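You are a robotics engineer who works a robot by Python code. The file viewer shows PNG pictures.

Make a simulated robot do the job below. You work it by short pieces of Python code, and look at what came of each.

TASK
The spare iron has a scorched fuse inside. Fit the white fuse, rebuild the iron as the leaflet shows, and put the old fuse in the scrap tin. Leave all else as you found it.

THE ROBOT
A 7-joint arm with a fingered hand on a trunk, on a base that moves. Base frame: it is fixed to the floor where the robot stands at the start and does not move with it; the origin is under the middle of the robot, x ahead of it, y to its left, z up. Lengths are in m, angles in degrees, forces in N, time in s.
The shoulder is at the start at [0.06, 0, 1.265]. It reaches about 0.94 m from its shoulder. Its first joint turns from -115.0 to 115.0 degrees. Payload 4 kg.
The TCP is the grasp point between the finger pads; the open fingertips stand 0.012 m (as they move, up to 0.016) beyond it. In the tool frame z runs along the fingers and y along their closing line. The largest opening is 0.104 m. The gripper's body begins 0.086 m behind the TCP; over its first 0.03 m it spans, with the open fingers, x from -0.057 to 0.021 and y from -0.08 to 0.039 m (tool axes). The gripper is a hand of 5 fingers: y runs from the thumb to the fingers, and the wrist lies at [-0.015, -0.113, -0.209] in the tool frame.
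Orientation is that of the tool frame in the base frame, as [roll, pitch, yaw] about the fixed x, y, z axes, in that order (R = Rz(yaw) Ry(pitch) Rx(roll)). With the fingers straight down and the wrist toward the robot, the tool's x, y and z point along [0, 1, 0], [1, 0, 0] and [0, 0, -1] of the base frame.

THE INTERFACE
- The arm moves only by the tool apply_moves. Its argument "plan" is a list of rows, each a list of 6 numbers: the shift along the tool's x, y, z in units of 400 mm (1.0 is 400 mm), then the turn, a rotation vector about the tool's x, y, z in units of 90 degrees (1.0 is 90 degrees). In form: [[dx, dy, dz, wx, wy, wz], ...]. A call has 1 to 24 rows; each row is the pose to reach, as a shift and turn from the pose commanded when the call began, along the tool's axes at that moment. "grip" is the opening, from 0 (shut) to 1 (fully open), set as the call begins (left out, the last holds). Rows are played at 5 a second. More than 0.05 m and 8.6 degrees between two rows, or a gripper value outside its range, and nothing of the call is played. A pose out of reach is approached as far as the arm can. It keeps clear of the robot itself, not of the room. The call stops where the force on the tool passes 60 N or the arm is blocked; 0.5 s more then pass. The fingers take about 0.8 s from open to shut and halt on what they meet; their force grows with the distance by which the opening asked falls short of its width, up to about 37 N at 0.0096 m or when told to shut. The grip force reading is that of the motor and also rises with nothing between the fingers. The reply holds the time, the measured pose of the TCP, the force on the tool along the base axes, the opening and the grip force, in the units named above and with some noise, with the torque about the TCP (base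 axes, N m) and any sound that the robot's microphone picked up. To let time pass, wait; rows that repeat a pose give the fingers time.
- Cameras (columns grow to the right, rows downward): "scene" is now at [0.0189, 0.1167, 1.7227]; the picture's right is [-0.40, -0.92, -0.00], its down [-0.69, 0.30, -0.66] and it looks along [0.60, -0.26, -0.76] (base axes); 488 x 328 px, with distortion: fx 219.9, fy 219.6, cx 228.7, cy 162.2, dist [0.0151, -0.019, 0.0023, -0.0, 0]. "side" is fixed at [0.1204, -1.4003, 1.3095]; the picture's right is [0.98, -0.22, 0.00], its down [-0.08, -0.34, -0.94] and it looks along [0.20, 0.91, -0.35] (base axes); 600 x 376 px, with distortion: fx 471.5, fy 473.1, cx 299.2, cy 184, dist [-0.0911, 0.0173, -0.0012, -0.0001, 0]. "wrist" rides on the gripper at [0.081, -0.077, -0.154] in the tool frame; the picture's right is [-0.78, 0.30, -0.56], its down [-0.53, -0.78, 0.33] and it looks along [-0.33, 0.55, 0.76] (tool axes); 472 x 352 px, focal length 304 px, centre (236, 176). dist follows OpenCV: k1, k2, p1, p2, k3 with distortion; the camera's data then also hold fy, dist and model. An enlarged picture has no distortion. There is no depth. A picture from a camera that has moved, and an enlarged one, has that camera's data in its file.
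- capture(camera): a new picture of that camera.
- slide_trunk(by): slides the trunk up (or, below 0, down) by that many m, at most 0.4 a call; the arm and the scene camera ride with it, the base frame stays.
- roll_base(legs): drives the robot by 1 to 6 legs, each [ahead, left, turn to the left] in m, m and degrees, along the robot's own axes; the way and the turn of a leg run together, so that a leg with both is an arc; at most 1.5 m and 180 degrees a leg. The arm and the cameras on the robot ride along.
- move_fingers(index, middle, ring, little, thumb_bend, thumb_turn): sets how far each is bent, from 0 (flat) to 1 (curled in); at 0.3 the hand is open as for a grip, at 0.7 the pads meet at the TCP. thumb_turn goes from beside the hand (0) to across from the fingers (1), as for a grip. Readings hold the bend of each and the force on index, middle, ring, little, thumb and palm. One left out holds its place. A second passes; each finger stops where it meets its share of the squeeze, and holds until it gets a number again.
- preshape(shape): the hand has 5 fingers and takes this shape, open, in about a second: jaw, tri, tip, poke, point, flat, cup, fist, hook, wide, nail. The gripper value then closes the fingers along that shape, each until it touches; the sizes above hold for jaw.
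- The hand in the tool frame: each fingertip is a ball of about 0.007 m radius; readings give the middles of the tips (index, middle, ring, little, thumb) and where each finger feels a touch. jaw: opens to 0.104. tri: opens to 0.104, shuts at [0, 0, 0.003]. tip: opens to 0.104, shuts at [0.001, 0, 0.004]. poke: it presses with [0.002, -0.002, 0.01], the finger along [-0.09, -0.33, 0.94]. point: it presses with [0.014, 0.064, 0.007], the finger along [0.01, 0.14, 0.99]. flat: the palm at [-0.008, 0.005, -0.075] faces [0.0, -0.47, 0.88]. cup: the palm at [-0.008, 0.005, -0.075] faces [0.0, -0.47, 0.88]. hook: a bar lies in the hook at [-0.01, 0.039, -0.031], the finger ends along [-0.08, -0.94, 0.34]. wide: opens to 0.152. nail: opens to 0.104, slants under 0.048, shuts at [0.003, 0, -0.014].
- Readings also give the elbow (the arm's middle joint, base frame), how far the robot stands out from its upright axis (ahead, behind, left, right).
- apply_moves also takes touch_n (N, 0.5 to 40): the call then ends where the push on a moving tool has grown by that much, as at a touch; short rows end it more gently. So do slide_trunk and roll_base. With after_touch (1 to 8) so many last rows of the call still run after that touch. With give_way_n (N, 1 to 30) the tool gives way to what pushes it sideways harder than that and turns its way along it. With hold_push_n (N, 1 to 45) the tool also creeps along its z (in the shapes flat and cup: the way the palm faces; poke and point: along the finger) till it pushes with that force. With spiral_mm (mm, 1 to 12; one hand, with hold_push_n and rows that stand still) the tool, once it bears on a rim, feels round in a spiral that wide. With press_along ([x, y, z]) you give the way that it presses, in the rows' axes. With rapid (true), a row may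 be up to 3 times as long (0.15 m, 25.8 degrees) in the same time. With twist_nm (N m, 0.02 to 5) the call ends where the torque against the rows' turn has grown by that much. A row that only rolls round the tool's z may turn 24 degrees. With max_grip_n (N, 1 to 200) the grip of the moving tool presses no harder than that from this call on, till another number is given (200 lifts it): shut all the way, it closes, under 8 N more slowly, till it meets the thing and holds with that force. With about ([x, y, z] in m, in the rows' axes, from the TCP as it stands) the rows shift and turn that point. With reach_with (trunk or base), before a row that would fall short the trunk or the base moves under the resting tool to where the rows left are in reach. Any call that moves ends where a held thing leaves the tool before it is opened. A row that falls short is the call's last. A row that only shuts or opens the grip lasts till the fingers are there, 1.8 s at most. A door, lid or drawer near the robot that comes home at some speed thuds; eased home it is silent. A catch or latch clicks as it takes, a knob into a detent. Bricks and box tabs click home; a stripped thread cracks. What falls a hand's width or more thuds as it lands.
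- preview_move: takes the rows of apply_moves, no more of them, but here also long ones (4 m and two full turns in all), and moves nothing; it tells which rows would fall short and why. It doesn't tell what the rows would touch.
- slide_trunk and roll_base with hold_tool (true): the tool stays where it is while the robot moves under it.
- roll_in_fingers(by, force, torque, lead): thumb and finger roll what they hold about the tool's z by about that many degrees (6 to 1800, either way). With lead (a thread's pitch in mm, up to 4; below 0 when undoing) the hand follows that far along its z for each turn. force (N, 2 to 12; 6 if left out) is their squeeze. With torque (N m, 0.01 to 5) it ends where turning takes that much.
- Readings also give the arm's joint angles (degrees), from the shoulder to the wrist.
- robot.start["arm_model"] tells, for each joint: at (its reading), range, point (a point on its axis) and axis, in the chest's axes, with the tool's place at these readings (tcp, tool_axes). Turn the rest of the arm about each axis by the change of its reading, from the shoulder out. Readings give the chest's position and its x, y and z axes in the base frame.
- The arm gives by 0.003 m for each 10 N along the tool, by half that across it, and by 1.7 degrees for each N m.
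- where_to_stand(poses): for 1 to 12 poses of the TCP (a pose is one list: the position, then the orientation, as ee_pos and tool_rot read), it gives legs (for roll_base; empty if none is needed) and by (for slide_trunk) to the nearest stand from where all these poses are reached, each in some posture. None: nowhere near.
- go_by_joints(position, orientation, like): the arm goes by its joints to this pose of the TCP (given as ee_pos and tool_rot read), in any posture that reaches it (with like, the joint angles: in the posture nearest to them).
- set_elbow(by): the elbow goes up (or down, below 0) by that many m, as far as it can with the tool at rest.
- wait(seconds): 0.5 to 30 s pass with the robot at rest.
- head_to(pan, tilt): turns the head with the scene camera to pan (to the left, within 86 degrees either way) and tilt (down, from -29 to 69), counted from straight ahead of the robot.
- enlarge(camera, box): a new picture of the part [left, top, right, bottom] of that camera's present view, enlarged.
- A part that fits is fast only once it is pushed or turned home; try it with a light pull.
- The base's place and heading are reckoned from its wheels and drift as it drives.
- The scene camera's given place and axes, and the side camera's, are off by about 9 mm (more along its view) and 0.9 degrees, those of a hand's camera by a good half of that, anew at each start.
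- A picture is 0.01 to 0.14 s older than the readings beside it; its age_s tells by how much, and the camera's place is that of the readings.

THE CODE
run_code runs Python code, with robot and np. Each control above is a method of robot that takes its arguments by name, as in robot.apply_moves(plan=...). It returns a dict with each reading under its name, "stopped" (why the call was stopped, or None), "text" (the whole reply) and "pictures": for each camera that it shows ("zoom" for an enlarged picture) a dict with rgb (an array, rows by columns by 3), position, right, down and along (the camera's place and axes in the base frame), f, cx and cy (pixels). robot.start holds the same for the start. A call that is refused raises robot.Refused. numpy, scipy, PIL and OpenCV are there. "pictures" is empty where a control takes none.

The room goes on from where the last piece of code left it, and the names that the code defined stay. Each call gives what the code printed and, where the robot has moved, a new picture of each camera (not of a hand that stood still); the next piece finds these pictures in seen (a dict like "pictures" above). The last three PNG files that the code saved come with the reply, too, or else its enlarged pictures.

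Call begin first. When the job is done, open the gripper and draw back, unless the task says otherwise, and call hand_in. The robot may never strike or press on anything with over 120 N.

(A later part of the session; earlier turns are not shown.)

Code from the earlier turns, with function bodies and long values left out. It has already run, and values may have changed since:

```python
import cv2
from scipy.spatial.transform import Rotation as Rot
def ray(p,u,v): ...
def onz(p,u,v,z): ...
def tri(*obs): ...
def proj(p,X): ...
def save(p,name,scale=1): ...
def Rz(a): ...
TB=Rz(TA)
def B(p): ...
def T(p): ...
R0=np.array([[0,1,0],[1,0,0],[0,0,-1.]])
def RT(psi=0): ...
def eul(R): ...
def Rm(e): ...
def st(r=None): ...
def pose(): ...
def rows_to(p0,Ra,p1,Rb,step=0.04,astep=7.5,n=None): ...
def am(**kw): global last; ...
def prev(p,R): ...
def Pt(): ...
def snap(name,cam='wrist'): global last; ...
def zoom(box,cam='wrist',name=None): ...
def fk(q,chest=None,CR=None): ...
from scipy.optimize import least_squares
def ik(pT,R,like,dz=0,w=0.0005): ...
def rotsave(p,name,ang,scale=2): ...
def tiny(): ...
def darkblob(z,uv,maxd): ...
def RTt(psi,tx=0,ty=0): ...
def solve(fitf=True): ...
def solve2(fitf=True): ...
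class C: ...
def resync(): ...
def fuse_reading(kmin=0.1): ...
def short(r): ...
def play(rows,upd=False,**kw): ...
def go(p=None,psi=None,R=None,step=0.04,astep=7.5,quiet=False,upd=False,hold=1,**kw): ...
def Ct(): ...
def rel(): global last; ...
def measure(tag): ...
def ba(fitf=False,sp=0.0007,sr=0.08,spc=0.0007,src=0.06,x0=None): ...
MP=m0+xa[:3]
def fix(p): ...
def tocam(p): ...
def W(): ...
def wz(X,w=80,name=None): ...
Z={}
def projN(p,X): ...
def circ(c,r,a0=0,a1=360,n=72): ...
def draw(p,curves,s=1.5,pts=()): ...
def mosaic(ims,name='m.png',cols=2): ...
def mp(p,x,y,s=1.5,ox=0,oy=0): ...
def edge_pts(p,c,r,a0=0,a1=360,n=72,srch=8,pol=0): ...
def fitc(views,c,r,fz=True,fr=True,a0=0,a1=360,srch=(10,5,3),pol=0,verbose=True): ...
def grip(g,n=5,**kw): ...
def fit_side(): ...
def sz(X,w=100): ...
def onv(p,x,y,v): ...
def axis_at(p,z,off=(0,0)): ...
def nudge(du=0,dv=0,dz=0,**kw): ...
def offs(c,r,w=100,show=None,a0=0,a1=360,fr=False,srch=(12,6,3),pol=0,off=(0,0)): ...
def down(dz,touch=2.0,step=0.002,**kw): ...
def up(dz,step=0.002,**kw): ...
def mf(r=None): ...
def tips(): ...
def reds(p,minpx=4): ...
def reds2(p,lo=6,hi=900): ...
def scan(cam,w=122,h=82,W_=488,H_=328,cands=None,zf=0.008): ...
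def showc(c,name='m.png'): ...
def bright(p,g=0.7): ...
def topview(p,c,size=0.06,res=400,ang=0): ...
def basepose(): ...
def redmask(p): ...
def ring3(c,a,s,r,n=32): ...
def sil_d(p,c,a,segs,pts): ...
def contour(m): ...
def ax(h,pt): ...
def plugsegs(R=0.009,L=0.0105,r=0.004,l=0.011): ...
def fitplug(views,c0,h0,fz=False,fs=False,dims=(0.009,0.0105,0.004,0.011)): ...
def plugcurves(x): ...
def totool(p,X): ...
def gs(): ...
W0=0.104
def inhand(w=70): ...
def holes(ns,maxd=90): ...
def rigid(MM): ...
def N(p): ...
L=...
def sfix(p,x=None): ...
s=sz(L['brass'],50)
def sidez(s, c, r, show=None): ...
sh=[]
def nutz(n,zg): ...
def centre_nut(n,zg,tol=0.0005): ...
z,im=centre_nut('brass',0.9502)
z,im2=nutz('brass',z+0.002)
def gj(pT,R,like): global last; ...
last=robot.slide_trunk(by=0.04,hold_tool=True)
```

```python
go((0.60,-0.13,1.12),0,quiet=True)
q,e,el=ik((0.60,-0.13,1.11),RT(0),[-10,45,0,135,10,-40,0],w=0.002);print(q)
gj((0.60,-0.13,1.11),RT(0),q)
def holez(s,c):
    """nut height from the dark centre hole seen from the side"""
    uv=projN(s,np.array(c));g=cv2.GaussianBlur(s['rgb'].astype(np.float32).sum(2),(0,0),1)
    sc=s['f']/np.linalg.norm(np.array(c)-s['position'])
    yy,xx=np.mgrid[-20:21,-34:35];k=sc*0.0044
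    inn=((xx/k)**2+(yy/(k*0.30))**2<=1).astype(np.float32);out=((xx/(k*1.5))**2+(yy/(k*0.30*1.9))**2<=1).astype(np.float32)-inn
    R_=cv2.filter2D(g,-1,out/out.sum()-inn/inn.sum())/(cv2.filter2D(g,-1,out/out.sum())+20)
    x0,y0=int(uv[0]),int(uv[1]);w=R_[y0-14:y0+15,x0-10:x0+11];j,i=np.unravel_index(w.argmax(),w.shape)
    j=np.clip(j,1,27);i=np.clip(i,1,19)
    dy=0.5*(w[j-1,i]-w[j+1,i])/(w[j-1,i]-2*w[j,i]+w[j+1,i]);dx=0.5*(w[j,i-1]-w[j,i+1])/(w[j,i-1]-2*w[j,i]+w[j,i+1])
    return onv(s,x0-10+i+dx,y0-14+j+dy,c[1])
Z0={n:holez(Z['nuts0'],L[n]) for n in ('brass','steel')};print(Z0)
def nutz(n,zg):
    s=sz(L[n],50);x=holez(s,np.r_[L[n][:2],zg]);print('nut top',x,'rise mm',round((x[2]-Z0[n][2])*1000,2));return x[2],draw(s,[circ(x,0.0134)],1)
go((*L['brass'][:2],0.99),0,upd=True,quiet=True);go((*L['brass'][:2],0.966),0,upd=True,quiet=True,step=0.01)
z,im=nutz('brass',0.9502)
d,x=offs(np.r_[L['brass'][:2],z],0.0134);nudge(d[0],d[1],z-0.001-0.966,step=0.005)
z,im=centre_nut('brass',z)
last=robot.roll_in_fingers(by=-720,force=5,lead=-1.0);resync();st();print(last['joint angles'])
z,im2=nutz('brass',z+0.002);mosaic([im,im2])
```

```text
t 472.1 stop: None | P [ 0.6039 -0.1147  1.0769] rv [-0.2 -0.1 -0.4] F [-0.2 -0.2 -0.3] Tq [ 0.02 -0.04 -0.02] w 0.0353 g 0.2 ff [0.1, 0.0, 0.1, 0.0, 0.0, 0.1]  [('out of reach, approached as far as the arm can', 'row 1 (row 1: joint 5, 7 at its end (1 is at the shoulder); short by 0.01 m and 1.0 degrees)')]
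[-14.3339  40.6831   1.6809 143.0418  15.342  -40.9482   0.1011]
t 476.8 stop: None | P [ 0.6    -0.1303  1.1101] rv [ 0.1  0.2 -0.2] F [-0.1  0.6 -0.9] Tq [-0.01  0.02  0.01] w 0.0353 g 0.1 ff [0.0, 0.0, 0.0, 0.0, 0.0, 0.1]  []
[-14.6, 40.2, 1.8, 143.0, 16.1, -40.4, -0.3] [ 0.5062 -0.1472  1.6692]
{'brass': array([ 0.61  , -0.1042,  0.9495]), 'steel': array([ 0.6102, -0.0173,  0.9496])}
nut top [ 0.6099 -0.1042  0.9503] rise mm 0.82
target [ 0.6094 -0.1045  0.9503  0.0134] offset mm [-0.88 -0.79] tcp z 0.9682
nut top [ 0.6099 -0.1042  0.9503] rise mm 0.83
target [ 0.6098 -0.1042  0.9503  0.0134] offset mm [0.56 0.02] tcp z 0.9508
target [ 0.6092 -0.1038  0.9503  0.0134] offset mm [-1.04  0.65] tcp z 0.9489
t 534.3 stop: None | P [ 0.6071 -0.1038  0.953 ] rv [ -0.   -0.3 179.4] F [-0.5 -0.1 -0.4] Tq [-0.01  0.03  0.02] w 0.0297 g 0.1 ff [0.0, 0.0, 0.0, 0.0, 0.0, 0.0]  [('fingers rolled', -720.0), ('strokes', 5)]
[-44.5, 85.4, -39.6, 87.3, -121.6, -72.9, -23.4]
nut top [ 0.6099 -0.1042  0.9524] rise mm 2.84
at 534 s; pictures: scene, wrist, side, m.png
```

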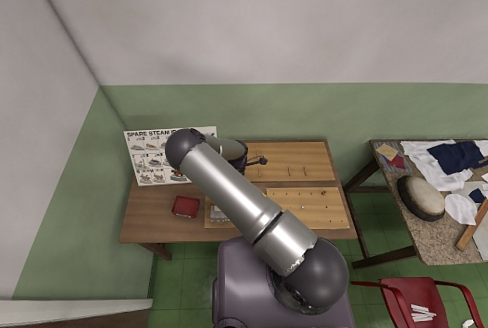

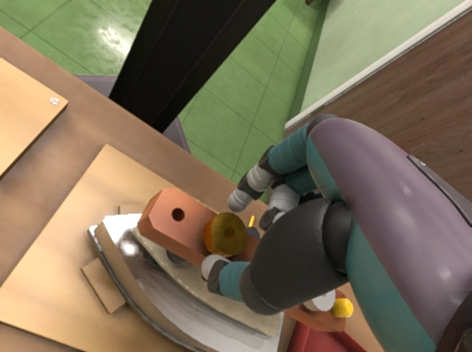

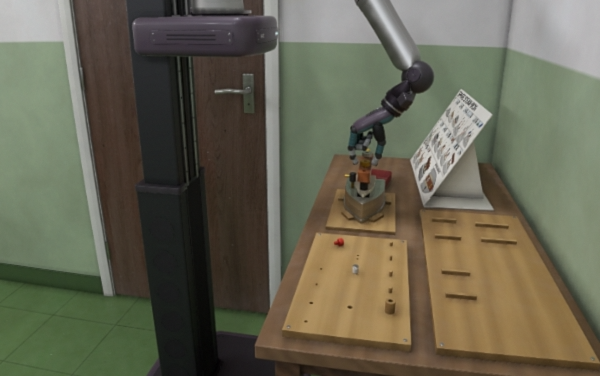

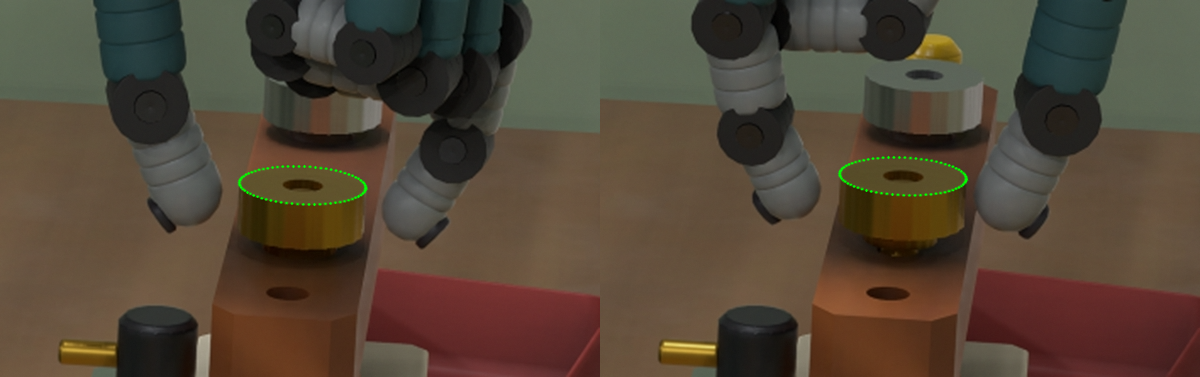

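```python
grip(0.035/W0,n=4);up(0.018,step=0.006)
for psi in (120,60,0): go(np.r_[L['brass'][:2],0.971],psi,upd=True,quiet=True)
print(last['joint angles'])
def turn(deg,dz=0,per=15,hold=1,**kw):
    """turn about the vertical (CCW from above positive)"""
    n=int(np.ceil(abs(deg)/per))
    if dz: n=max(n,int(np.ceil(abs(deg)/8)))
    rows=[[0,0,-dz*k/n/0.4,0,0,-deg*k/n/90] for k in range(1,n+1)]
    return play(rows+[rows[-1]]*hold,**kw)
def psi_now(): 
    M=TB.T@C.R@R0.T;return np.degrees(np.arctan2(M[1,0],M[0,0]))
def undo_stroke(n,z,amp=45,force=4.5):
    go(None,-amp,quiet=True,upd=True)
    d,x=offs_q(np.r_[L[n][:2],z],0.0134);dz=(z-0.001)-Ct()[2]
    if np.linalg.norm(d)>0.0006 or abs(dz)>0.0005: nudge(d[0]*0.7,d[1]*0.7,dz)
    grip(0.0225/W0,n=6,max_grip_n=force);ff=last['finger forces']
    r=turn(2*amp,dz=2*amp/360*0.001,hold=3,upd=True);f0=mf();tq=T(last['wrist_torque'])
    if r['stopped']: st();return None
    r=up(0.0013,step=0.0007);f1=mf()
    s=sz(L[n],50);zn=holez(s,np.r_[L[n][:2],z+0.0006])[2]
    print('d',(d*1000).round(1),'ff',ff[0],ff[4],'F',f0,'pull',f1,'rise',round((zn-Z0[n][2])*1000,2),last.get('heard'),np.round(last['joint angles']))
    return zn,f1[2]-f0[2]
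def offs_q(c,r,w=100,**kw):
    a=wz(c,w);x=fitc([a],c,r,fz=False,fr=False,srch=(14,6,3),verbose=False,**kw);return (x[:3]-axis_at(a,c[2]))[:2],x
z=0.9524
d,x=offs_q(np.r_[L['brass'][:2],z],0.0134);nudge(d[0],d[1],z-0.001-Ct()[2],step=0.005)
o=undo_stroke('brass',z)
mosaic([wz(L['brass'],100)['rgb'],sz(L['brass'],50)['rgb']])
```

```text
[-31.7, 72.3, -8.1, 126.4, 13.0, -51.9, 20.0]
d [-0.2  0.5] ff 2.2 3.4 F [-1.72 -0.2  -0.06] pull [-2.62 -1.24 -1.81] rise 3.12 None [-27.  79. -21. 120. -34. -63.  13.]
at 553 s; pictures: scene, wrist, side, m.png
```

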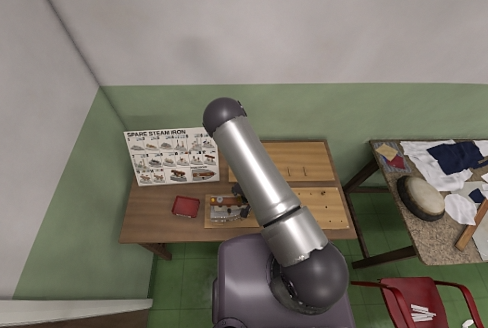

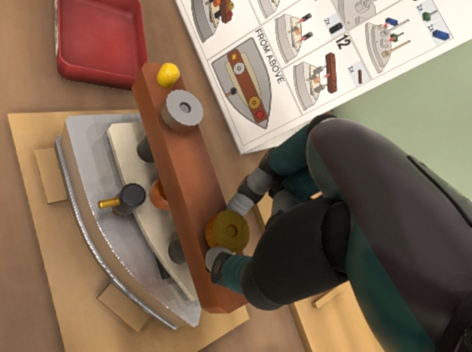

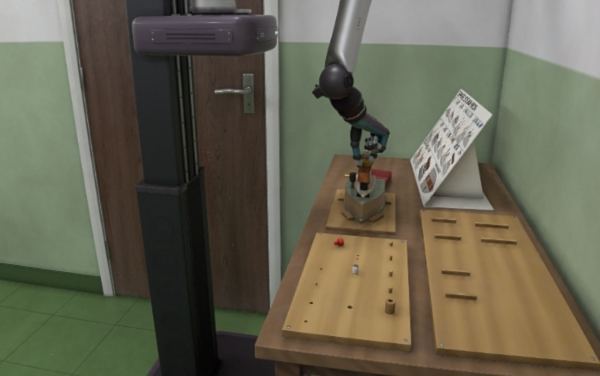

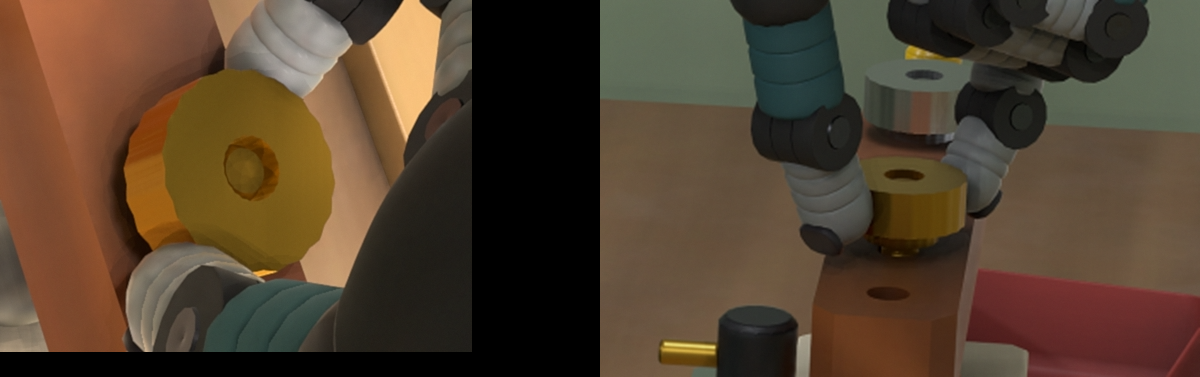

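```python
def undo_loop(n,z,N_=12,amp=45):
    for k in range(N_):
        nudge(0,0,-0.0013);grip(0.034/W0,n=4)
        o=undo_stroke(n,z,amp)
        if o is None: return z,'stopped'
        if o[0]-z>2*amp/360*0.001+0.0004 or o[1]>-0.6: return o[0],'free?'
        z=o[0]
    return z,'more'
z=o[0]
z,why=undo_loop('brass',z);print(z,why)
mosaic([wz(L['brass'],100)['rgb'],sz(L['brass'],50)['rgb']])
```

```text
d [-0.2 -0.5] ff 2.4 2.9 F [-0.45  0.32  0.25] pull [-0.25  0.63 -0.9 ] rise 3.34 None [-28.  79. -21. 120. -33. -63.  13.]
d [ 0.4 -0.7] ff 2.5 3.5 F [-0.46  0.16  0.5 ] pull [-0.6   0.31 -0.18] rise 3.6 None [-28.  80. -22. 120. -33. -63.  13.]
d [-0.6  0.6] ff 2.8 3.8 F [-0.63 -0.41  0.82] pull [-0.1  -1.13 -1.95] rise 3.88 None [-29.  79. -22. 120. -34. -63.  14.]
d [0.2 0.2] ff 3.3 3.8 F [-0.16 -0.03  0.  ] pull [ 0.08  0.07 -0.74] rise 3.99 None [-30.  80. -23. 120. -33. -64.  15.]
d [-0.1  0.5] ff 2.0 1.6 F [0.26 0.64 0.02] pull [-0.06 -0.07 -1.07] rise 3.85 None [-31.  80. -24. 120. -33. -64.  16.]
d [-0.3 -0.2] ff 2.9 2.9 F [-0.36  0.6  -0.58] pull [-0.13 -0.18  0.32] rise 4.04 None [-31.  81. -24. 120. -33. -65.  17.]
0.953560837986202 free?
at 627 s; pictures: scene, wrist, side, m.png
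```

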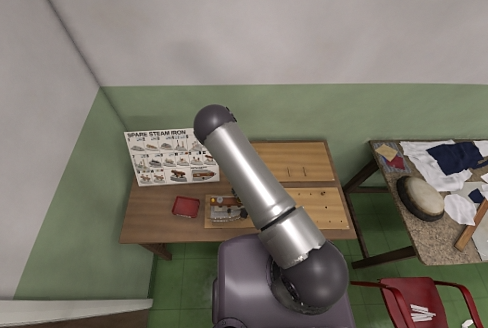

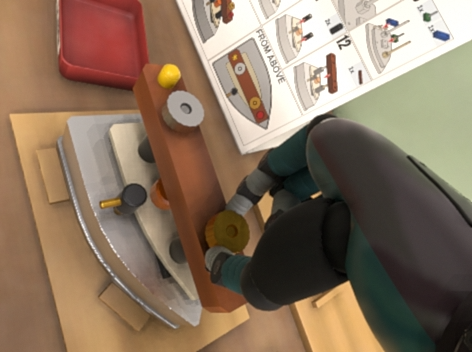

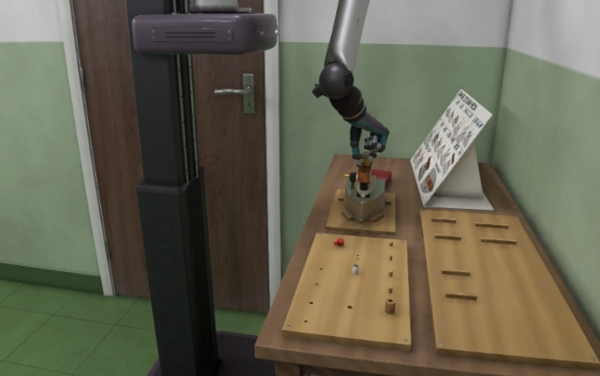

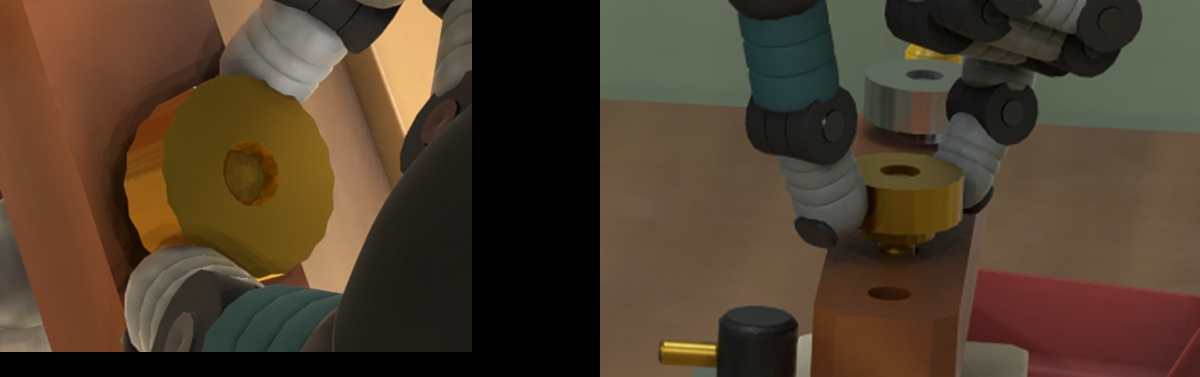

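```python
up(0.003,step=0.001);gs()
if mf()[2]>-1.5:
    up(0.015,step=0.002);gs()
    go(Ct()+[0,0,0.01],0,quiet=True,upd=True,astep=5);gs()
mosaic([inhand(110)['rgb'],sz(L['brass']+[0,0,0.008],60)['rgb']])
```

```text
w 0.0251 g 4.3 ff [2.7, 0.0, 0.0, 0.0, 2.7, 0.0] F [-0.16 -0.   -3.41] [[1.4, 18.3, 3.2], [-7.9, -3.2, -56.0], [1.3, -18.9, 3.0]] [[0.0015, 0.0125, 0.0027], None, None, None, [-0.0006, -0.0126, 0.0027]] None
at 628 s; pictures: scene, wrist, side, m.png
```

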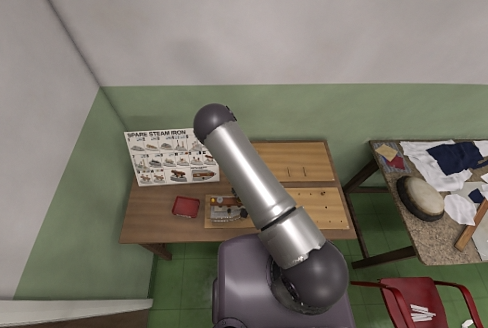

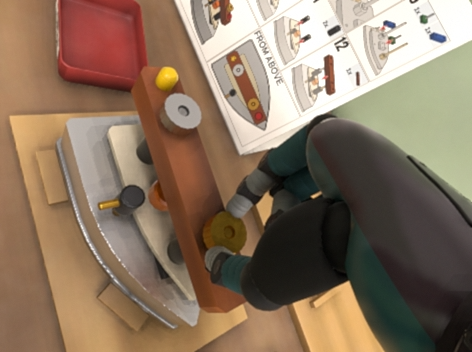

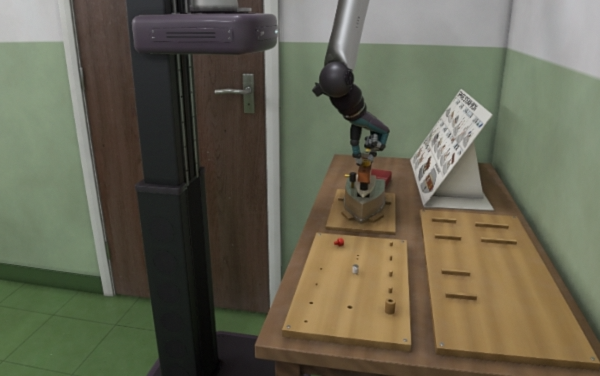

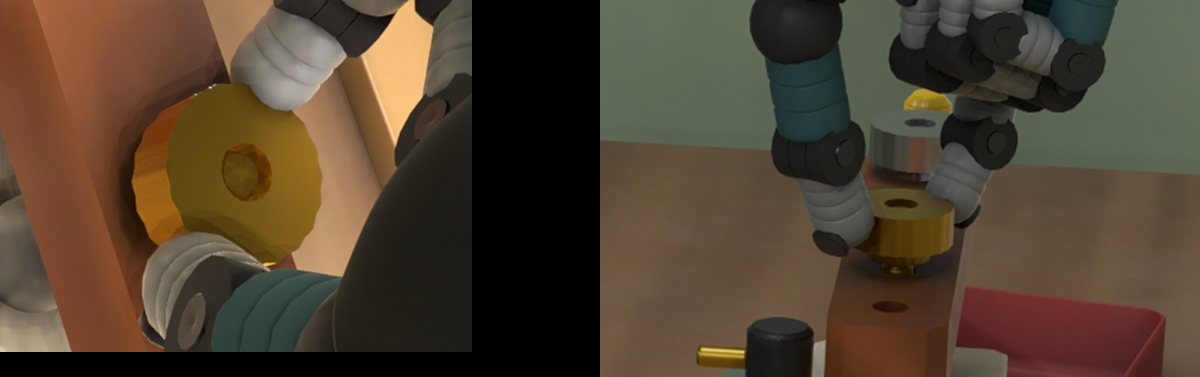

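```python
nudge(0,0,-0.0035,step=0.001);gs();grip(0.034/W0,n=4)
s=sz(L['brass'],50);x=holez(s,np.r_[L['brass'][:2],0.9535]);print('free',x,(x[2]-Z0['brass'][2])*1000);z=x[2]
go(None,-45,quiet=True,upd=True)
d,x=offs_q(np.r_[L['brass'][:2],z],0.0134);print(d,x,Pt(),Ct());nudge(d[0]*0.8,d[1]*0.8,z-0.002-Ct()[2])
grip(0.0215/W0,n=6,max_grip_n=5);gs()
up(0.0015,step=0.0008);gs()
for k in range(3):
    turn(30,dz=0.0005,hold=3);s=sz(L['brass'],50);x=holez(s,np.r_[L['brass'][:2],z+0.001]);print(x,round((x[2]-Z0['brass'][2])*1000,2),mf(),T(last['wrist_torque']),last.get('heard'))
mosaic([inhand(110)['rgb'],s['rgb']])
```

```text
w 0.0252 g 4.8 ff [2.9, 0.1, 0.1, 0.0, 2.9, 0.0] F None [[1.4, 18.3, 3.2], [-7.9, -3.2, -56.0], [1.3, -18.9, 3.0]] [[0.0014, 0.0134, 0.0027], None, None, None, [-0.0006, -0.0123, 0.0033]] None
free [ 0.6096 -0.1042  0.9535] 3.9644213203713363
[-0.0004  0.0005] [ 0.6089 -0.1045  0.9535  0.0134] [ 0.609  -0.1056  0.952 ] [ 0.6096 -0.105   0.9532]
w 0.0233 g 4.7 ff [2.4, 0.0, 0.0, 0.0, 2.2, 0.0] F [ 0.26  0.03 -0.04] [[-0.3, 17.0, 3.8], [-8.0, -4.2, -54.7], [-0.4, -20.1, 2.7]] [[0.0002, 0.012, 0.0041], None, None, None, [0.0, -0.0135, 0.0023]] None
w 0.0222 g 4.0 ff [4.5, 0.0, 0.0, 0.1, 3.8, 0.0] F [ 0.04 -0.79 -1.21] [[-0.3, 17.0, 3.8], [-7.2, -4.2, -53.0], [0.0, -18.5, 3.5]] [[0.0004, 0.0117, 0.0045], None, None, None, [-0.0012, -0.0129, 0.0027]] None
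[ 0.609  -0.1042  0.9534] 3.92 [ 0.59  0.38 -0.22] [ 0.0276  0.0117 -0.02  ] None
[ 0.6093 -0.1042  0.9533] 3.81 [ 0.35  0.48 -0.45] [-0.0028 -0.0446 -0.02  ] None
[ 0.6095 -0.1042  0.9533] 3.78 [ 0.13  0.61 -0.75] [ 0.0025 -0.0315  0.02  ] None
at 645 s; pictures: scene, wrist, side, m.png
```

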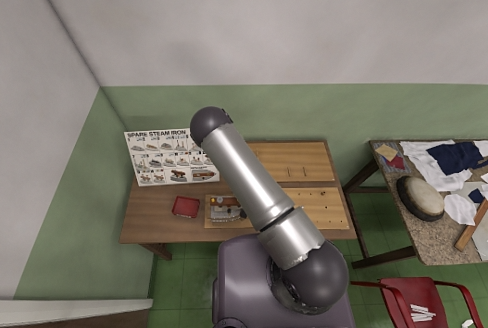

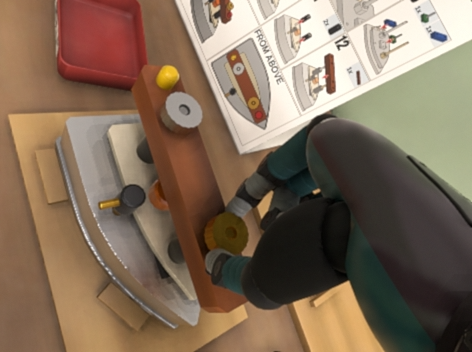

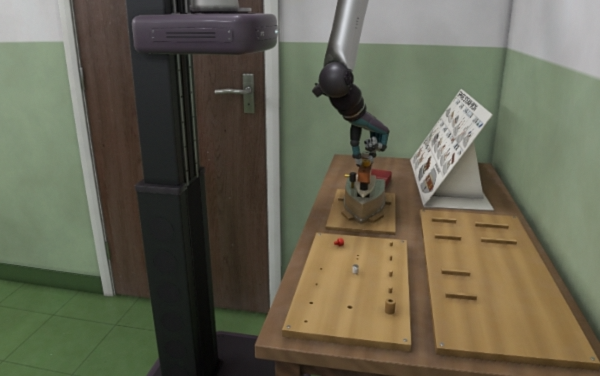

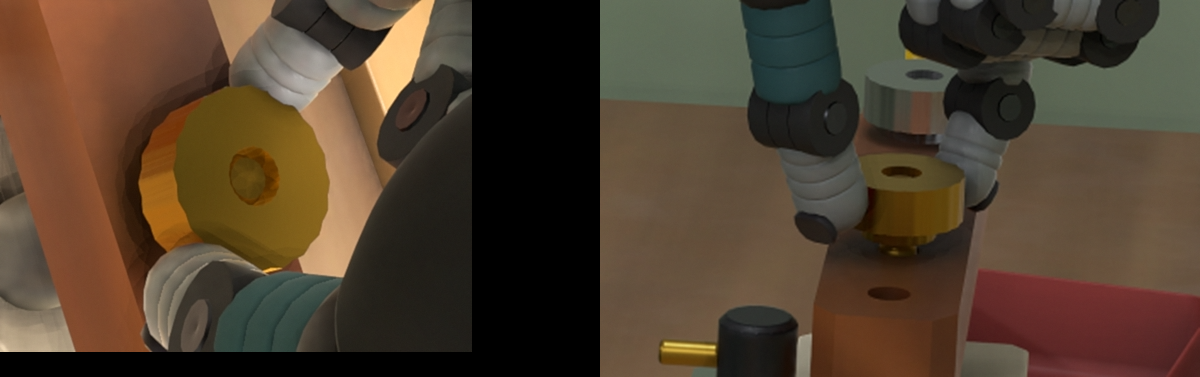

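```python
grip(0.035/W0,n=4);up(0.03,step=0.006)
go((0.62,-0.16,1.03),45,upd=True,quiet=True)
Rl=TB@Rz(np.radians(85))@Rot.from_euler('y',-48,degrees=True).as_matrix()@R0
tp=np.array([0.705,-0.17,0.945]);print('cam',tp+TB.T@Rl@MP,prev(tp,Rl)[:100])
go((0.705,-0.20,1.0),R=Rl,upd=True);print(last['joint angles'])
go(tp,R=Rl,upd=True)
a=wz(L['brass']+[0,0,-0.01],130);b=wz(L['brass']+[0,0,-0.01],55);mosaic([draw(a,[],1.4),draw(b,[],1.4)])
```

```text
cam [ 0.6126 -0.3306  0.992 ] every row is in reach
fingertips at the last pose, as now bent (base frame): [[0.593, -0.414, 0.962]
t 652.2 stop: None | P [ 0.7047 -0.1991  1.0004] rv [ 35.3 -38.8  79.7] F [-0.7  0.8  0.4] Tq [ 0.01 -0.01  0.05] w 0.0352 g 0.0 ff [0.0, 0.1, 0.1, 0.0, 0.1, 0.0]  []
[15.1, 93.2, -20.2, 69.2, -94.3, -107.0, 14.4]
t 653.1 stop: None | P [ 0.7052 -0.1702  0.9448] rv [ 35.3 -38.8  79.7] F [0.7 0.7 0.3] Tq [-0.01 -0.    0.02] w 0.0352 g 0.0 ff [0.0, 0.0, 0.0, 0.0, 0.0, 0.1]  []
at 653 s; pictures: scene, wrist, side, m.png
```

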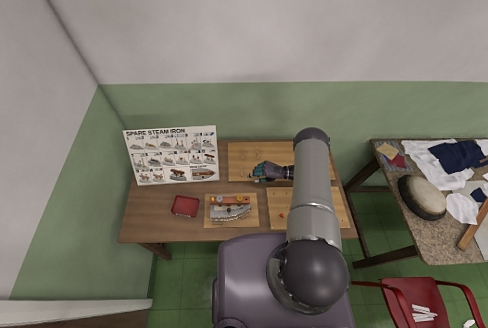

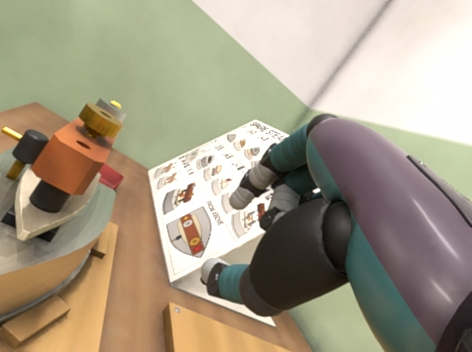

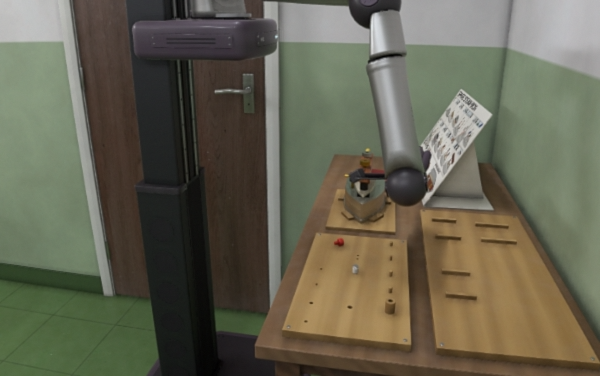

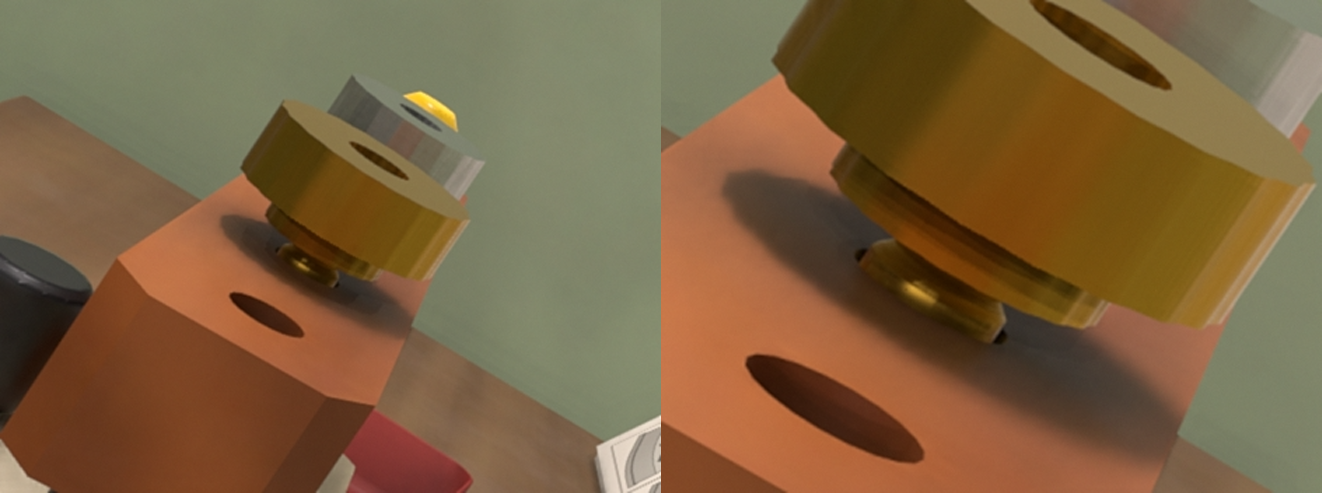

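```python
go((0.705,-0.20,1.02),R=Rl,upd=True,quiet=True);go((0.62,-0.14,1.03),45,upd=True,quiet=True)
ims=[]
for n,z in (('brass',0.9535),('steel',0.9495)):
    go((*L[n][:2],1.0),0,upd=True,quiet=True);go((*L[n][:2],z+0.02),0,upd=True,quiet=True,step=0.01)
    a=wz(np.r_[L[n][:2],z],60);x=fitc([a],np.r_[L[n][:2],z],0.0134,fz=False,fr=False,srch=(25,10,4));Z['disc_'+n]=(a,x)
    ims.append(topview(a,x[:3],0.03,450))
print(last['joint angles']);mosaic(ims)
```

```text
fit [ 0.6095 -0.1046  0.9535  0.0134] med res mm 0.109 68
fit [ 0.61   -0.0184  0.9495  0.0134] med res mm 0.098 69
[-34.3, 69.3, 4.4, 120.8, 33.3, -47.8, 3.6]
at 663 s; pictures: scene, wrist, side, m.png
```

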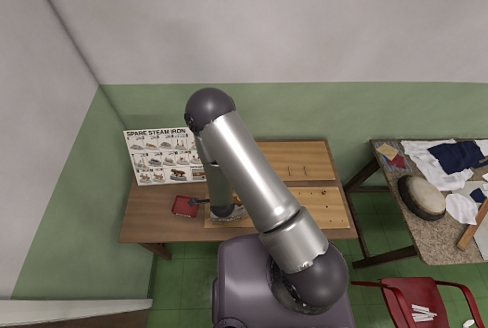

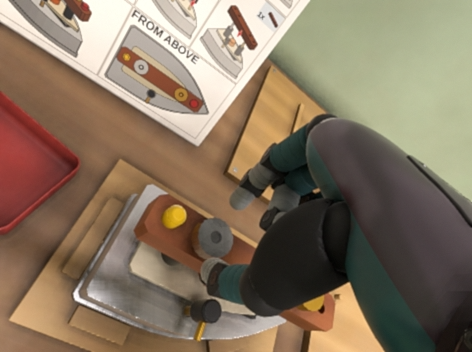

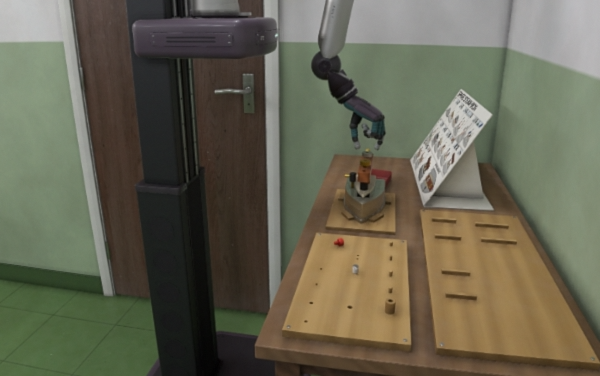

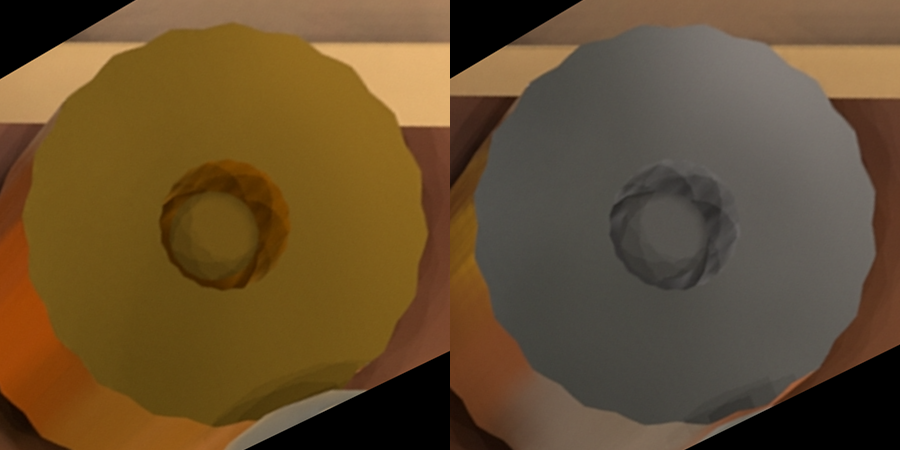

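```python
up(0.025,step=0.01);go((*L['brass'][:2],0.995),0,upd=True,quiet=True);go((*L['brass'][:2],0.972),0,upd=True,quiet=True,step=0.01)
def tq(n=4):
    global last
    o=[T(last['wrist_torque'])]
    for i in range(n-1): last=robot.wait(seconds=0.5);o.append(T(last['wrist_torque']))
    return np.mean(o,0).round(3)
def rise(n,zg):
    s=sz(L[n],50);x=holez(s,np.r_[L[n][:2],zg]);return x[2],round((x[2]-Z0[n][2])*1000,2),round((x[0]-Z0[n][0])*1000,2)
def do_stroke(n,z,amp=45,force=4.5,press=0.001,twist=None,w=0.0225,zoff=-0.001):
    go(None,amp,quiet=True,upd=True)
    d,x=offs_q(np.r_[L[n][:2],z],0.0134);dz=(z+zoff)-Ct()[2]
    if np.linalg.norm(d)>0.0006 or abs(dz)>0.0005: nudge(d[0]*0.7,d[1]*0.7,dz)
    grip(w/W0,n=6,max_grip_n=force);ff=last['finger forces']
    if press: nudge(0,0,-press)
    kw={} if twist is None else dict(twist_nm=twist)
    r=turn(-2*amp,dz=-2*amp/360*0.001,hold=3,**kw);f0=mf();h=last.get('heard');stp=r['stopped'];t_=tq(3)
    zn,ri,du=rise(n,z)
    print('d',(d*1000).round(1),'ff',ff[0],ff[4],'F',f0,'Tz',t_[2],'rise',ri,'du',du,h,stp,'psi',round(psi_now()))
    grip(0.034/W0,n=4)
    return zn,stp
z=0.9535
d,x=offs_q(np.r_[L['brass'][:2],z],0.0134);nudge(d[0],d[1],z-0.001-Ct()[2],step=0.005)
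for k in range(5):
    z,stp=do_stroke('brass',z,press=0.0015)
tiny()
```

```text
d [ 1.2 -0.2] ff 3.0 3.2 F [ 0.03 -0.43  1.75] Tz 0.023 rise 3.78 du -0.05 None None psi -45
d [0.2 0.2] ff 2.2 2.6 F [-0.36 -0.4   0.15] Tz 0.027 rise 3.56 du 0.01 None None psi -45
d [0.4 0.2] ff 3.2 3.5 F [ 1.   -1.59 -0.02] Tz 0.013 rise 3.37 du -0.04 None None psi -45
d [-0.5  0.8] ff 3.0 3.8 F [-0.49 -2.26  2.12] Tz 0.02 rise 3.11 du -0.01 None None psi -45
d [ 0.1 -0.7] ff 2.8 3.4 F [0.9  0.19 1.85] Tz 0.027 rise 2.81 du -0.11 None None psi -45
at 729 s; pictures: scene, wrist, side, t.png
```

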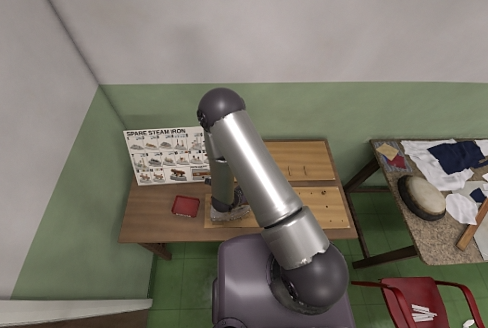

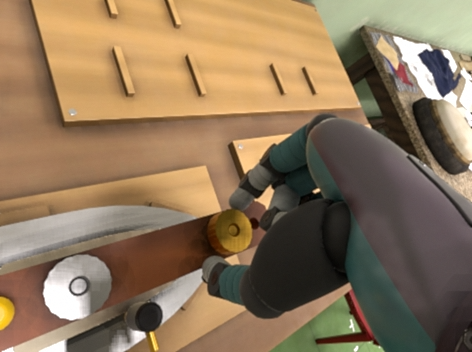

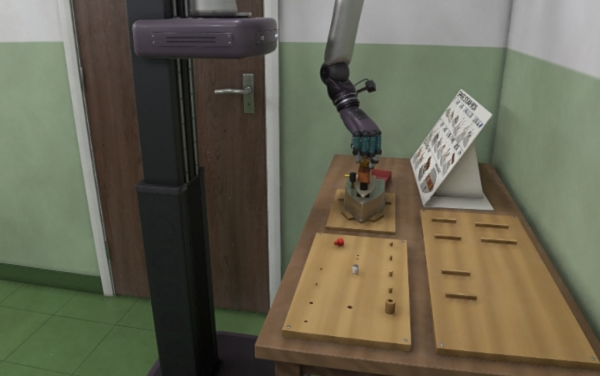

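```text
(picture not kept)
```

```python
for k in range(11):
    z,stp=do_stroke('brass',z,press=0.0005)
    if (z-Z0['brass'][2])<0.00036 or stp: break
print('free torque',tq(6),last['joint angles']);tiny()
```

```text
d [ 1.1 -0.6] ff 1.5 0.8 F [ 0.27 -0.55  0.14] Tz 0.003 rise 2.66 du -0.09 None None psi -45
d [-0.4  0.5] ff 2.7 3.3 F [-0.05  0.29  0.53] Tz -0.007 rise 2.41 du -0.11 None None psi -45
d [-0.4 -0.1] ff 2.1 3.7 F [-1.73 -0.92  0.84] Tz 0.0 rise 2.17 du 0.03 None None psi -45
d [ 0.1 -0.1] ff 2.1 2.3 F [-0.14 -0.46  0.25] Tz 0.027 rise 1.93 du 0.0 None None psi -45
d [ 0.1 -0.9] ff 2.8 2.7 F [-0.5  -0.79  0.22] Tz 0.017 rise 1.7 du 0.02 None None psi -45
d [-0.4  0. ] ff 3.2 3.5 F [-0.31 -0.8   0.53] Tz 0.027 rise 1.46 du 0.02 None None psi -45
d [ 0.2 -0.2] ff 3.2 2.9 F [-0.4  -0.58 -0.23] Tz 0.013 rise 1.19 du 0.02 None None psi -45
d [ 0.3 -0.3] ff 2.0 3.1 F [-0.63  0.69 -0.13] Tz 0.03 rise 0.96 du 0.05 None None psi -45
d [-0.6  0.8] ff 2.5 3.7 F [-0.53 -0.09  0.34] Tz 0.023 rise 0.69 du 0.04 None None psi -45
d [0.1 0.1] ff 3.4 3.7 F [-0.05 -0.54  1.3 ] Tz 0.017 rise 0.43 du 0.04 None None psi -45
d [0.  0.5] ff 3.5 3.4 F [ 0.01 -0.28  0.41] Tz 0.03 rise 0.23 du 0.04 None None psi -45
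free torque [-0.004  0.013  0.002] [-40.0, 71.6, -3.7, 116.4, 71.0, -35.2, 15.2]
at 866 s; pictures: scene, wrist, side, t.png
```

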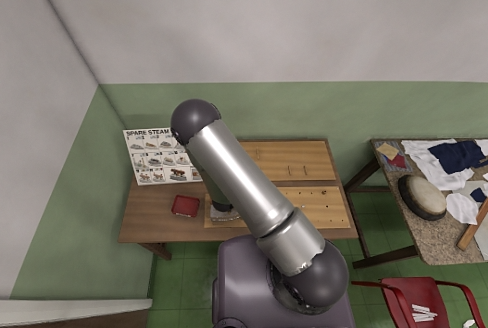

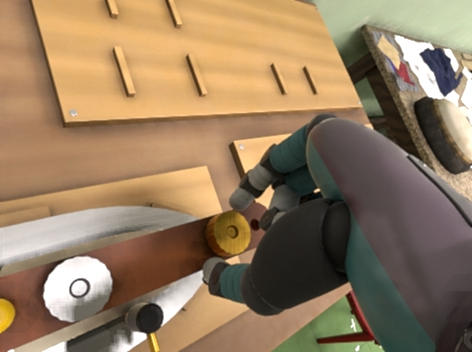

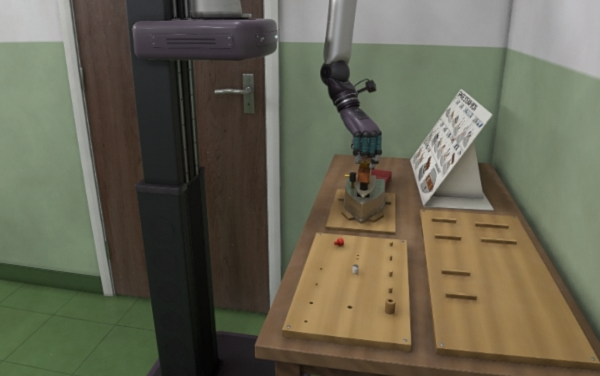

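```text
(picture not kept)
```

```python
def outline(a,c):
    x=fitc([a],c,0.0134,fz=False,fr=False,srch=(14,6,3),verbose=False)
    e=edge_pts(a,x[:3],0.0134,0,359,n=360,srch=4)
    P_=np.array([onz(a,k[0][0],k[0][1],c[2]) for k in e])[:,:2]-x[:2]
    return np.arctan2(P_[:,1],P_[:,0]),np.linalg.norm(P_,axis=1)-0.0134,x
def phase(a,c,Nh=None):
    th,dr,x=outline(a,c);k=np.abs(dr)<0.0005;th,dr=th[k],dr[k]
    def one(Nn):
        A=np.c_[np.cos(Nn*th),np.sin(Nn*th),np.ones_like(th),np.cos(th),np.sin(th),np.cos(2*th),np.sin(2*th)]
        w=np.linalg.lstsq(A,dr,rcond=None)[0];return np.hypot(w[0],w[1])*1000,np.degrees(np.arctan2(w[1],w[0]))/Nn
    if Nh is None: return {Nn:round(one(Nn)[0],3) for Nn in range(12,30)}
    return one(Nh)
print(phase(Z['disc_steel'][0],Z['disc_steel'][1][:3]))
go(None,45,quiet=True,upd=True)
c=np.r_[L['brass'][:2],z]
d,x=offs_q(c,0.0134);nudge(d[0]*0.7,d[1]*0.7,z-0.001-Ct()[2])
print(phase(wz(c,80),c))
```

```text
{12: np.float64(0.004), 13: np.float64(0.027), 14: np.float64(0.003), 15: np.float64(0.017), 16: np.float64(0.021), 17: np.float64(0.021), 18: np.float64(0.025), 19: np.float64(0.006), 20: np.float64(0.148), 21: np.float64(0.008), 22: np.float64(0.018), 23: np.float64(0.013), 24: np.float64(0.012), 25: np.float64(0.014), 26: np.float64(0.003), 27: np.float64(0.015), 28: np.float64(0.004), 29: np.float64(0.006)}
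{12: np.float64(0.022), 13: np.float64(0.002), 14: np.float64(0.014), 15: np.float64(0.006), 16: np.float64(0.012), 17: np.float64(0.007), 18: np.float64(0.003), 19: np.float64(0.017), 20: np.float64(0.163), 21: np.float64(0.012), 22: np.float64(0.015), 23: np.float64(0.011), 24: np.float64(0.017), 25: np.float64(0.002), 26: np.float64(0.01), 27: np.float64(0.002), 28: np.float64(0.009), 29: np.float64(0.007)}
at 869 s; pictures: scene, wrist, side, 1470_zoom.png, 1473_zoom.png
```

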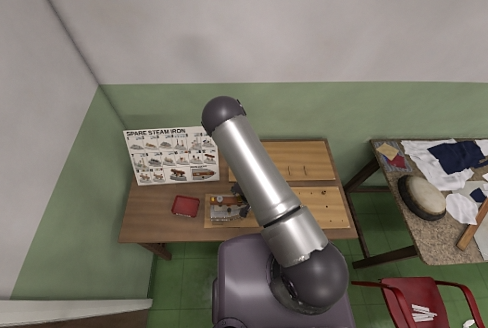

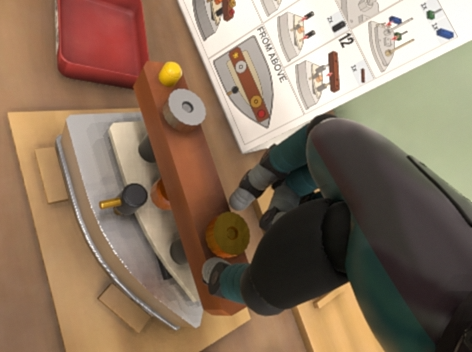

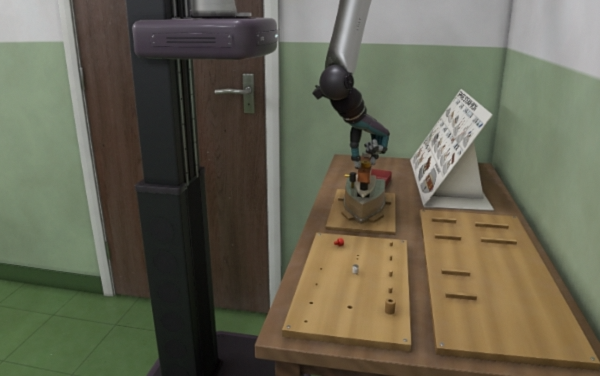

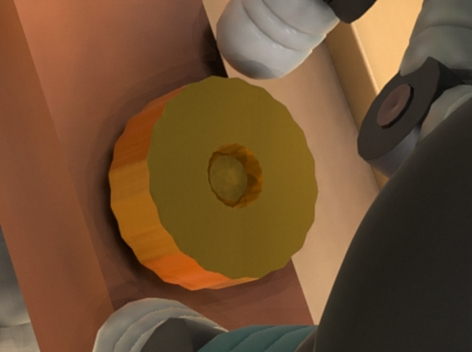

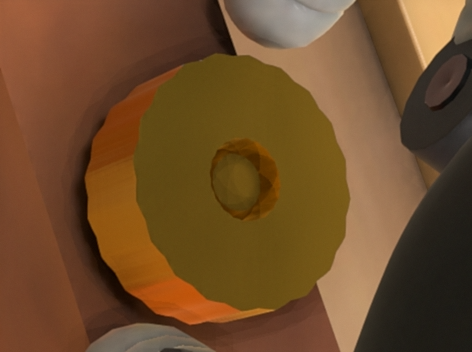

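```python
def track(n,z,steps,step,tstop=0.3,ns=3,dz=0):
    c=np.r_[L[n][:2],z];ph=phase(wz(c,80),c,20)[1];tot=0;hand=0
    for k in range(steps):
        r=turn(step,hold=2,dz=dz);hand+=step;h=last.get('heard');t_=tq(ns)
        am_,p2=phase(wz(c,80),c,20);d=(p2-ph-step/2+9)%18-9+step/2;tot+=d;ph=p2
        print('hand',hand,'nut',round(tot,1),'amp',round(am_,2),'Tz',t_[2],'F',mf(),'ff',last['finger forces'][0],last['finger forces'][1],last['finger forces'][4],h or '')
        if abs(t_[2])>tstop or r['stopped'] or h: break
    return tot
grip(0.0215/W0,n=6,max_grip_n=6);gs()
track('brass',z,13,-7)
print(rise('brass',z));tiny()
```

```text
w 0.0238 g 5.9 ff [4.5, 0.0, 0.1, 0.1, 5.4, 0.0] F [-0.23 -0.14  0.07] [[-0.4, 17.0, 2.7], [-8.7, -3.9, -54.7], [-0.1, -19.4, 2.3]] [[-0.0008, 0.0129, 0.0031], None, None, None, [0.0011, -0.0131, 0.0029]] None
hand -7 nut -5.8 amp 0.13 Tz 0.057 F [-0.89  0.14 -0.14] ff 5.1 0.1 5.3 
hand -14 nut -14.5 amp 0.13 Tz 0.053 F [-0.32 -0.37 -0.06] ff 5.0 0.1 5.3 
hand -21 nut -20.4 amp 0.12 Tz 0.043 F [-0.05  0.57  0.01] ff 5.3 0.0 5.3 
hand -28 nut -26.8 amp 0.13 Tz 0.053 F [-0.52  0.58 -0.32] ff 5.5 0.0 5.5 
hand -35 nut -33.1 amp 0.12 Tz 0.067 F [ 0.11  0.5  -0.22] ff 5.7 0.1 5.4 
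hand -42 nut -40.0 amp 0.14 Tz 0.057 F [-0.52  0.13  0.29] ff 4.8 0.1 5.0 
hand -49 nut -44.7 amp 0.12 Tz 0.083 F [0.04 0.28 0.33] ff 5.7 0.0 5.6 
hand -56 nut -52.2 amp 0.12 Tz 0.073 F [ 0.28  0.52 -0.12] ff 5.9 0.0 5.2 
hand -63 nut -56.3 amp 0.14 Tz 0.017 F [0.57 2.2  0.7 ] ff 5.1 0.0 5.1 
hand -70 nut -56.7 amp 0.12 Tz 0.047 F [0.78 2.59 1.13] ff 6.1 0.0 5.2 
hand -77 nut -56.1 amp 0.12 Tz 0.017 F [-0.51  0.11  0.03] ff 4.4 0.1 5.0 
hand -84 nut -56.6 amp 0.14 Tz 0.043 F [ 0.25 -1.1   0.01] ff 5.4 0.0 4.9 
hand -91 nut -57.2 amp 0.14 Tz 0.077 F [-0.06 -0.18  0.01] ff 4.9 0.1 5.0 
(np.float64(0.9496225621275745), np.float64(0.1), np.float64(0.03))
at 895 s; pictures: scene, wrist, side, t.png
```

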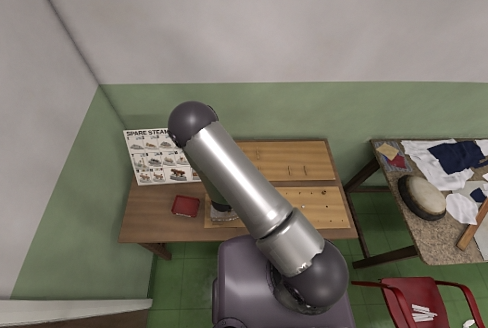

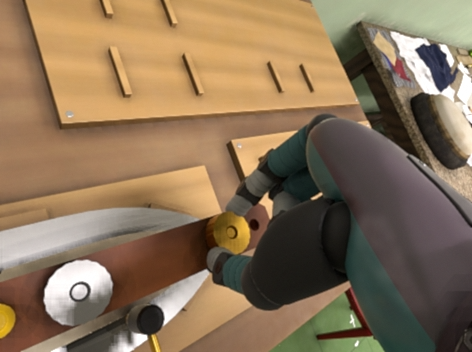

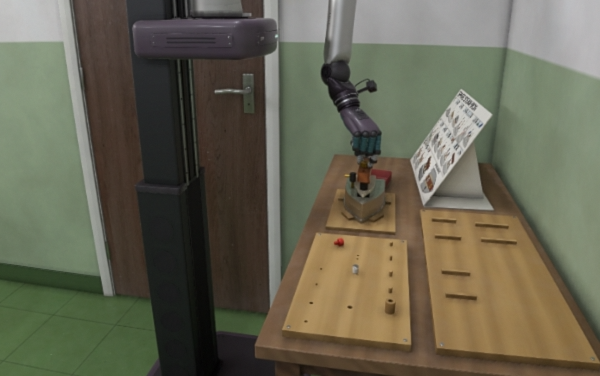

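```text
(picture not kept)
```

```python
grip(0.035/W0,n=4);up(0.03,step=0.01)
last=robot.preshape(shape='tri');grip(0.035/W0,n=5)
z=0.9496
go(np.r_[L['brass'][:2],0.97],35,upd=True,quiet=True)
c=np.r_[L['brass'][:2],z];d,x=offs_q(c,0.0134);nudge(d[0],d[1],0.949-Ct()[2],step=0.005)
d,x=offs_q(c,0.0134);print(d,Pt());nudge(d[0]*0.7,d[1]*0.7,0)
grip(0.017/W0,n=7,max_grip_n=11);gs()
im=[wz(c,110)['rgb'],sz(c,50)['rgb']]
track('brass',z,9,-6,tstop=0.17)
print(rise('brass',z));mosaic(im)
```

```text
[-0.0008  0.0003] [ 0.6107 -0.105   0.9501]
w 0.0214 g 10.7 ff [5.6, 3.6, 0.1, 0.0, 8.7, 0.0] F [0.34 0.08 0.01] [[8.0, 15.2, 3.9], [-8.5, 15.9, 2.8], [-0.9, -17.6, 1.5]] [[0.0068, 0.0122, 0.0044], [-0.006, 0.0125, 0.0029], None, None, [0.001, -0.0122, 0.0018]] None
hand -6 nut -1.4 amp 0.08 Tz 0.053 F [ 0.13 -0.07 -0.43] ff 5.3 3.8 9.2 
hand -12 nut -7.4 amp 0.11 Tz 0.08 F [ 0.36 -0.64  0.34] ff 6.3 3.2 9.7 
hand -18 nut -12.0 amp 0.06 Tz 0.083 F [ 0.52 -0.18  0.05] ff 6.2 3.5 9.3 
hand -24 nut -16.5 amp 0.11 Tz 0.077 F [-0.08 -2.34  0.11] ff 5.7 3.1 9.1 
hand -30 nut -22.2 amp 0.13 Tz 0.087 F [-1.27 -0.81 -0.27] ff 6.0 2.9 9.4 
hand -36 nut -26.6 amp 0.1 Tz 0.063 F [-0.59  1.95 -0.23] ff 4.6 3.4 6.2 
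hand -42 nut -26.1 amp 0.14 Tz 0.03 F [-0.27  4.15 -0.11] ff 5.4 4.4 8.4 
hand -48 nut -26.6 amp 0.16 Tz 0.097 F [0.66 4.48 0.41] ff 5.2 5.1 8.5 
hand -54 nut -30.2 amp 0.14 Tz 0.1 F [0.51 3.79 0.03] ff 5.4 5.1 7.7 
(np.float64(0.9495506835441055), np.float64(0.03), np.float64(-0.02))
at 924 s; pictures: scene, wrist, side, m.png
```

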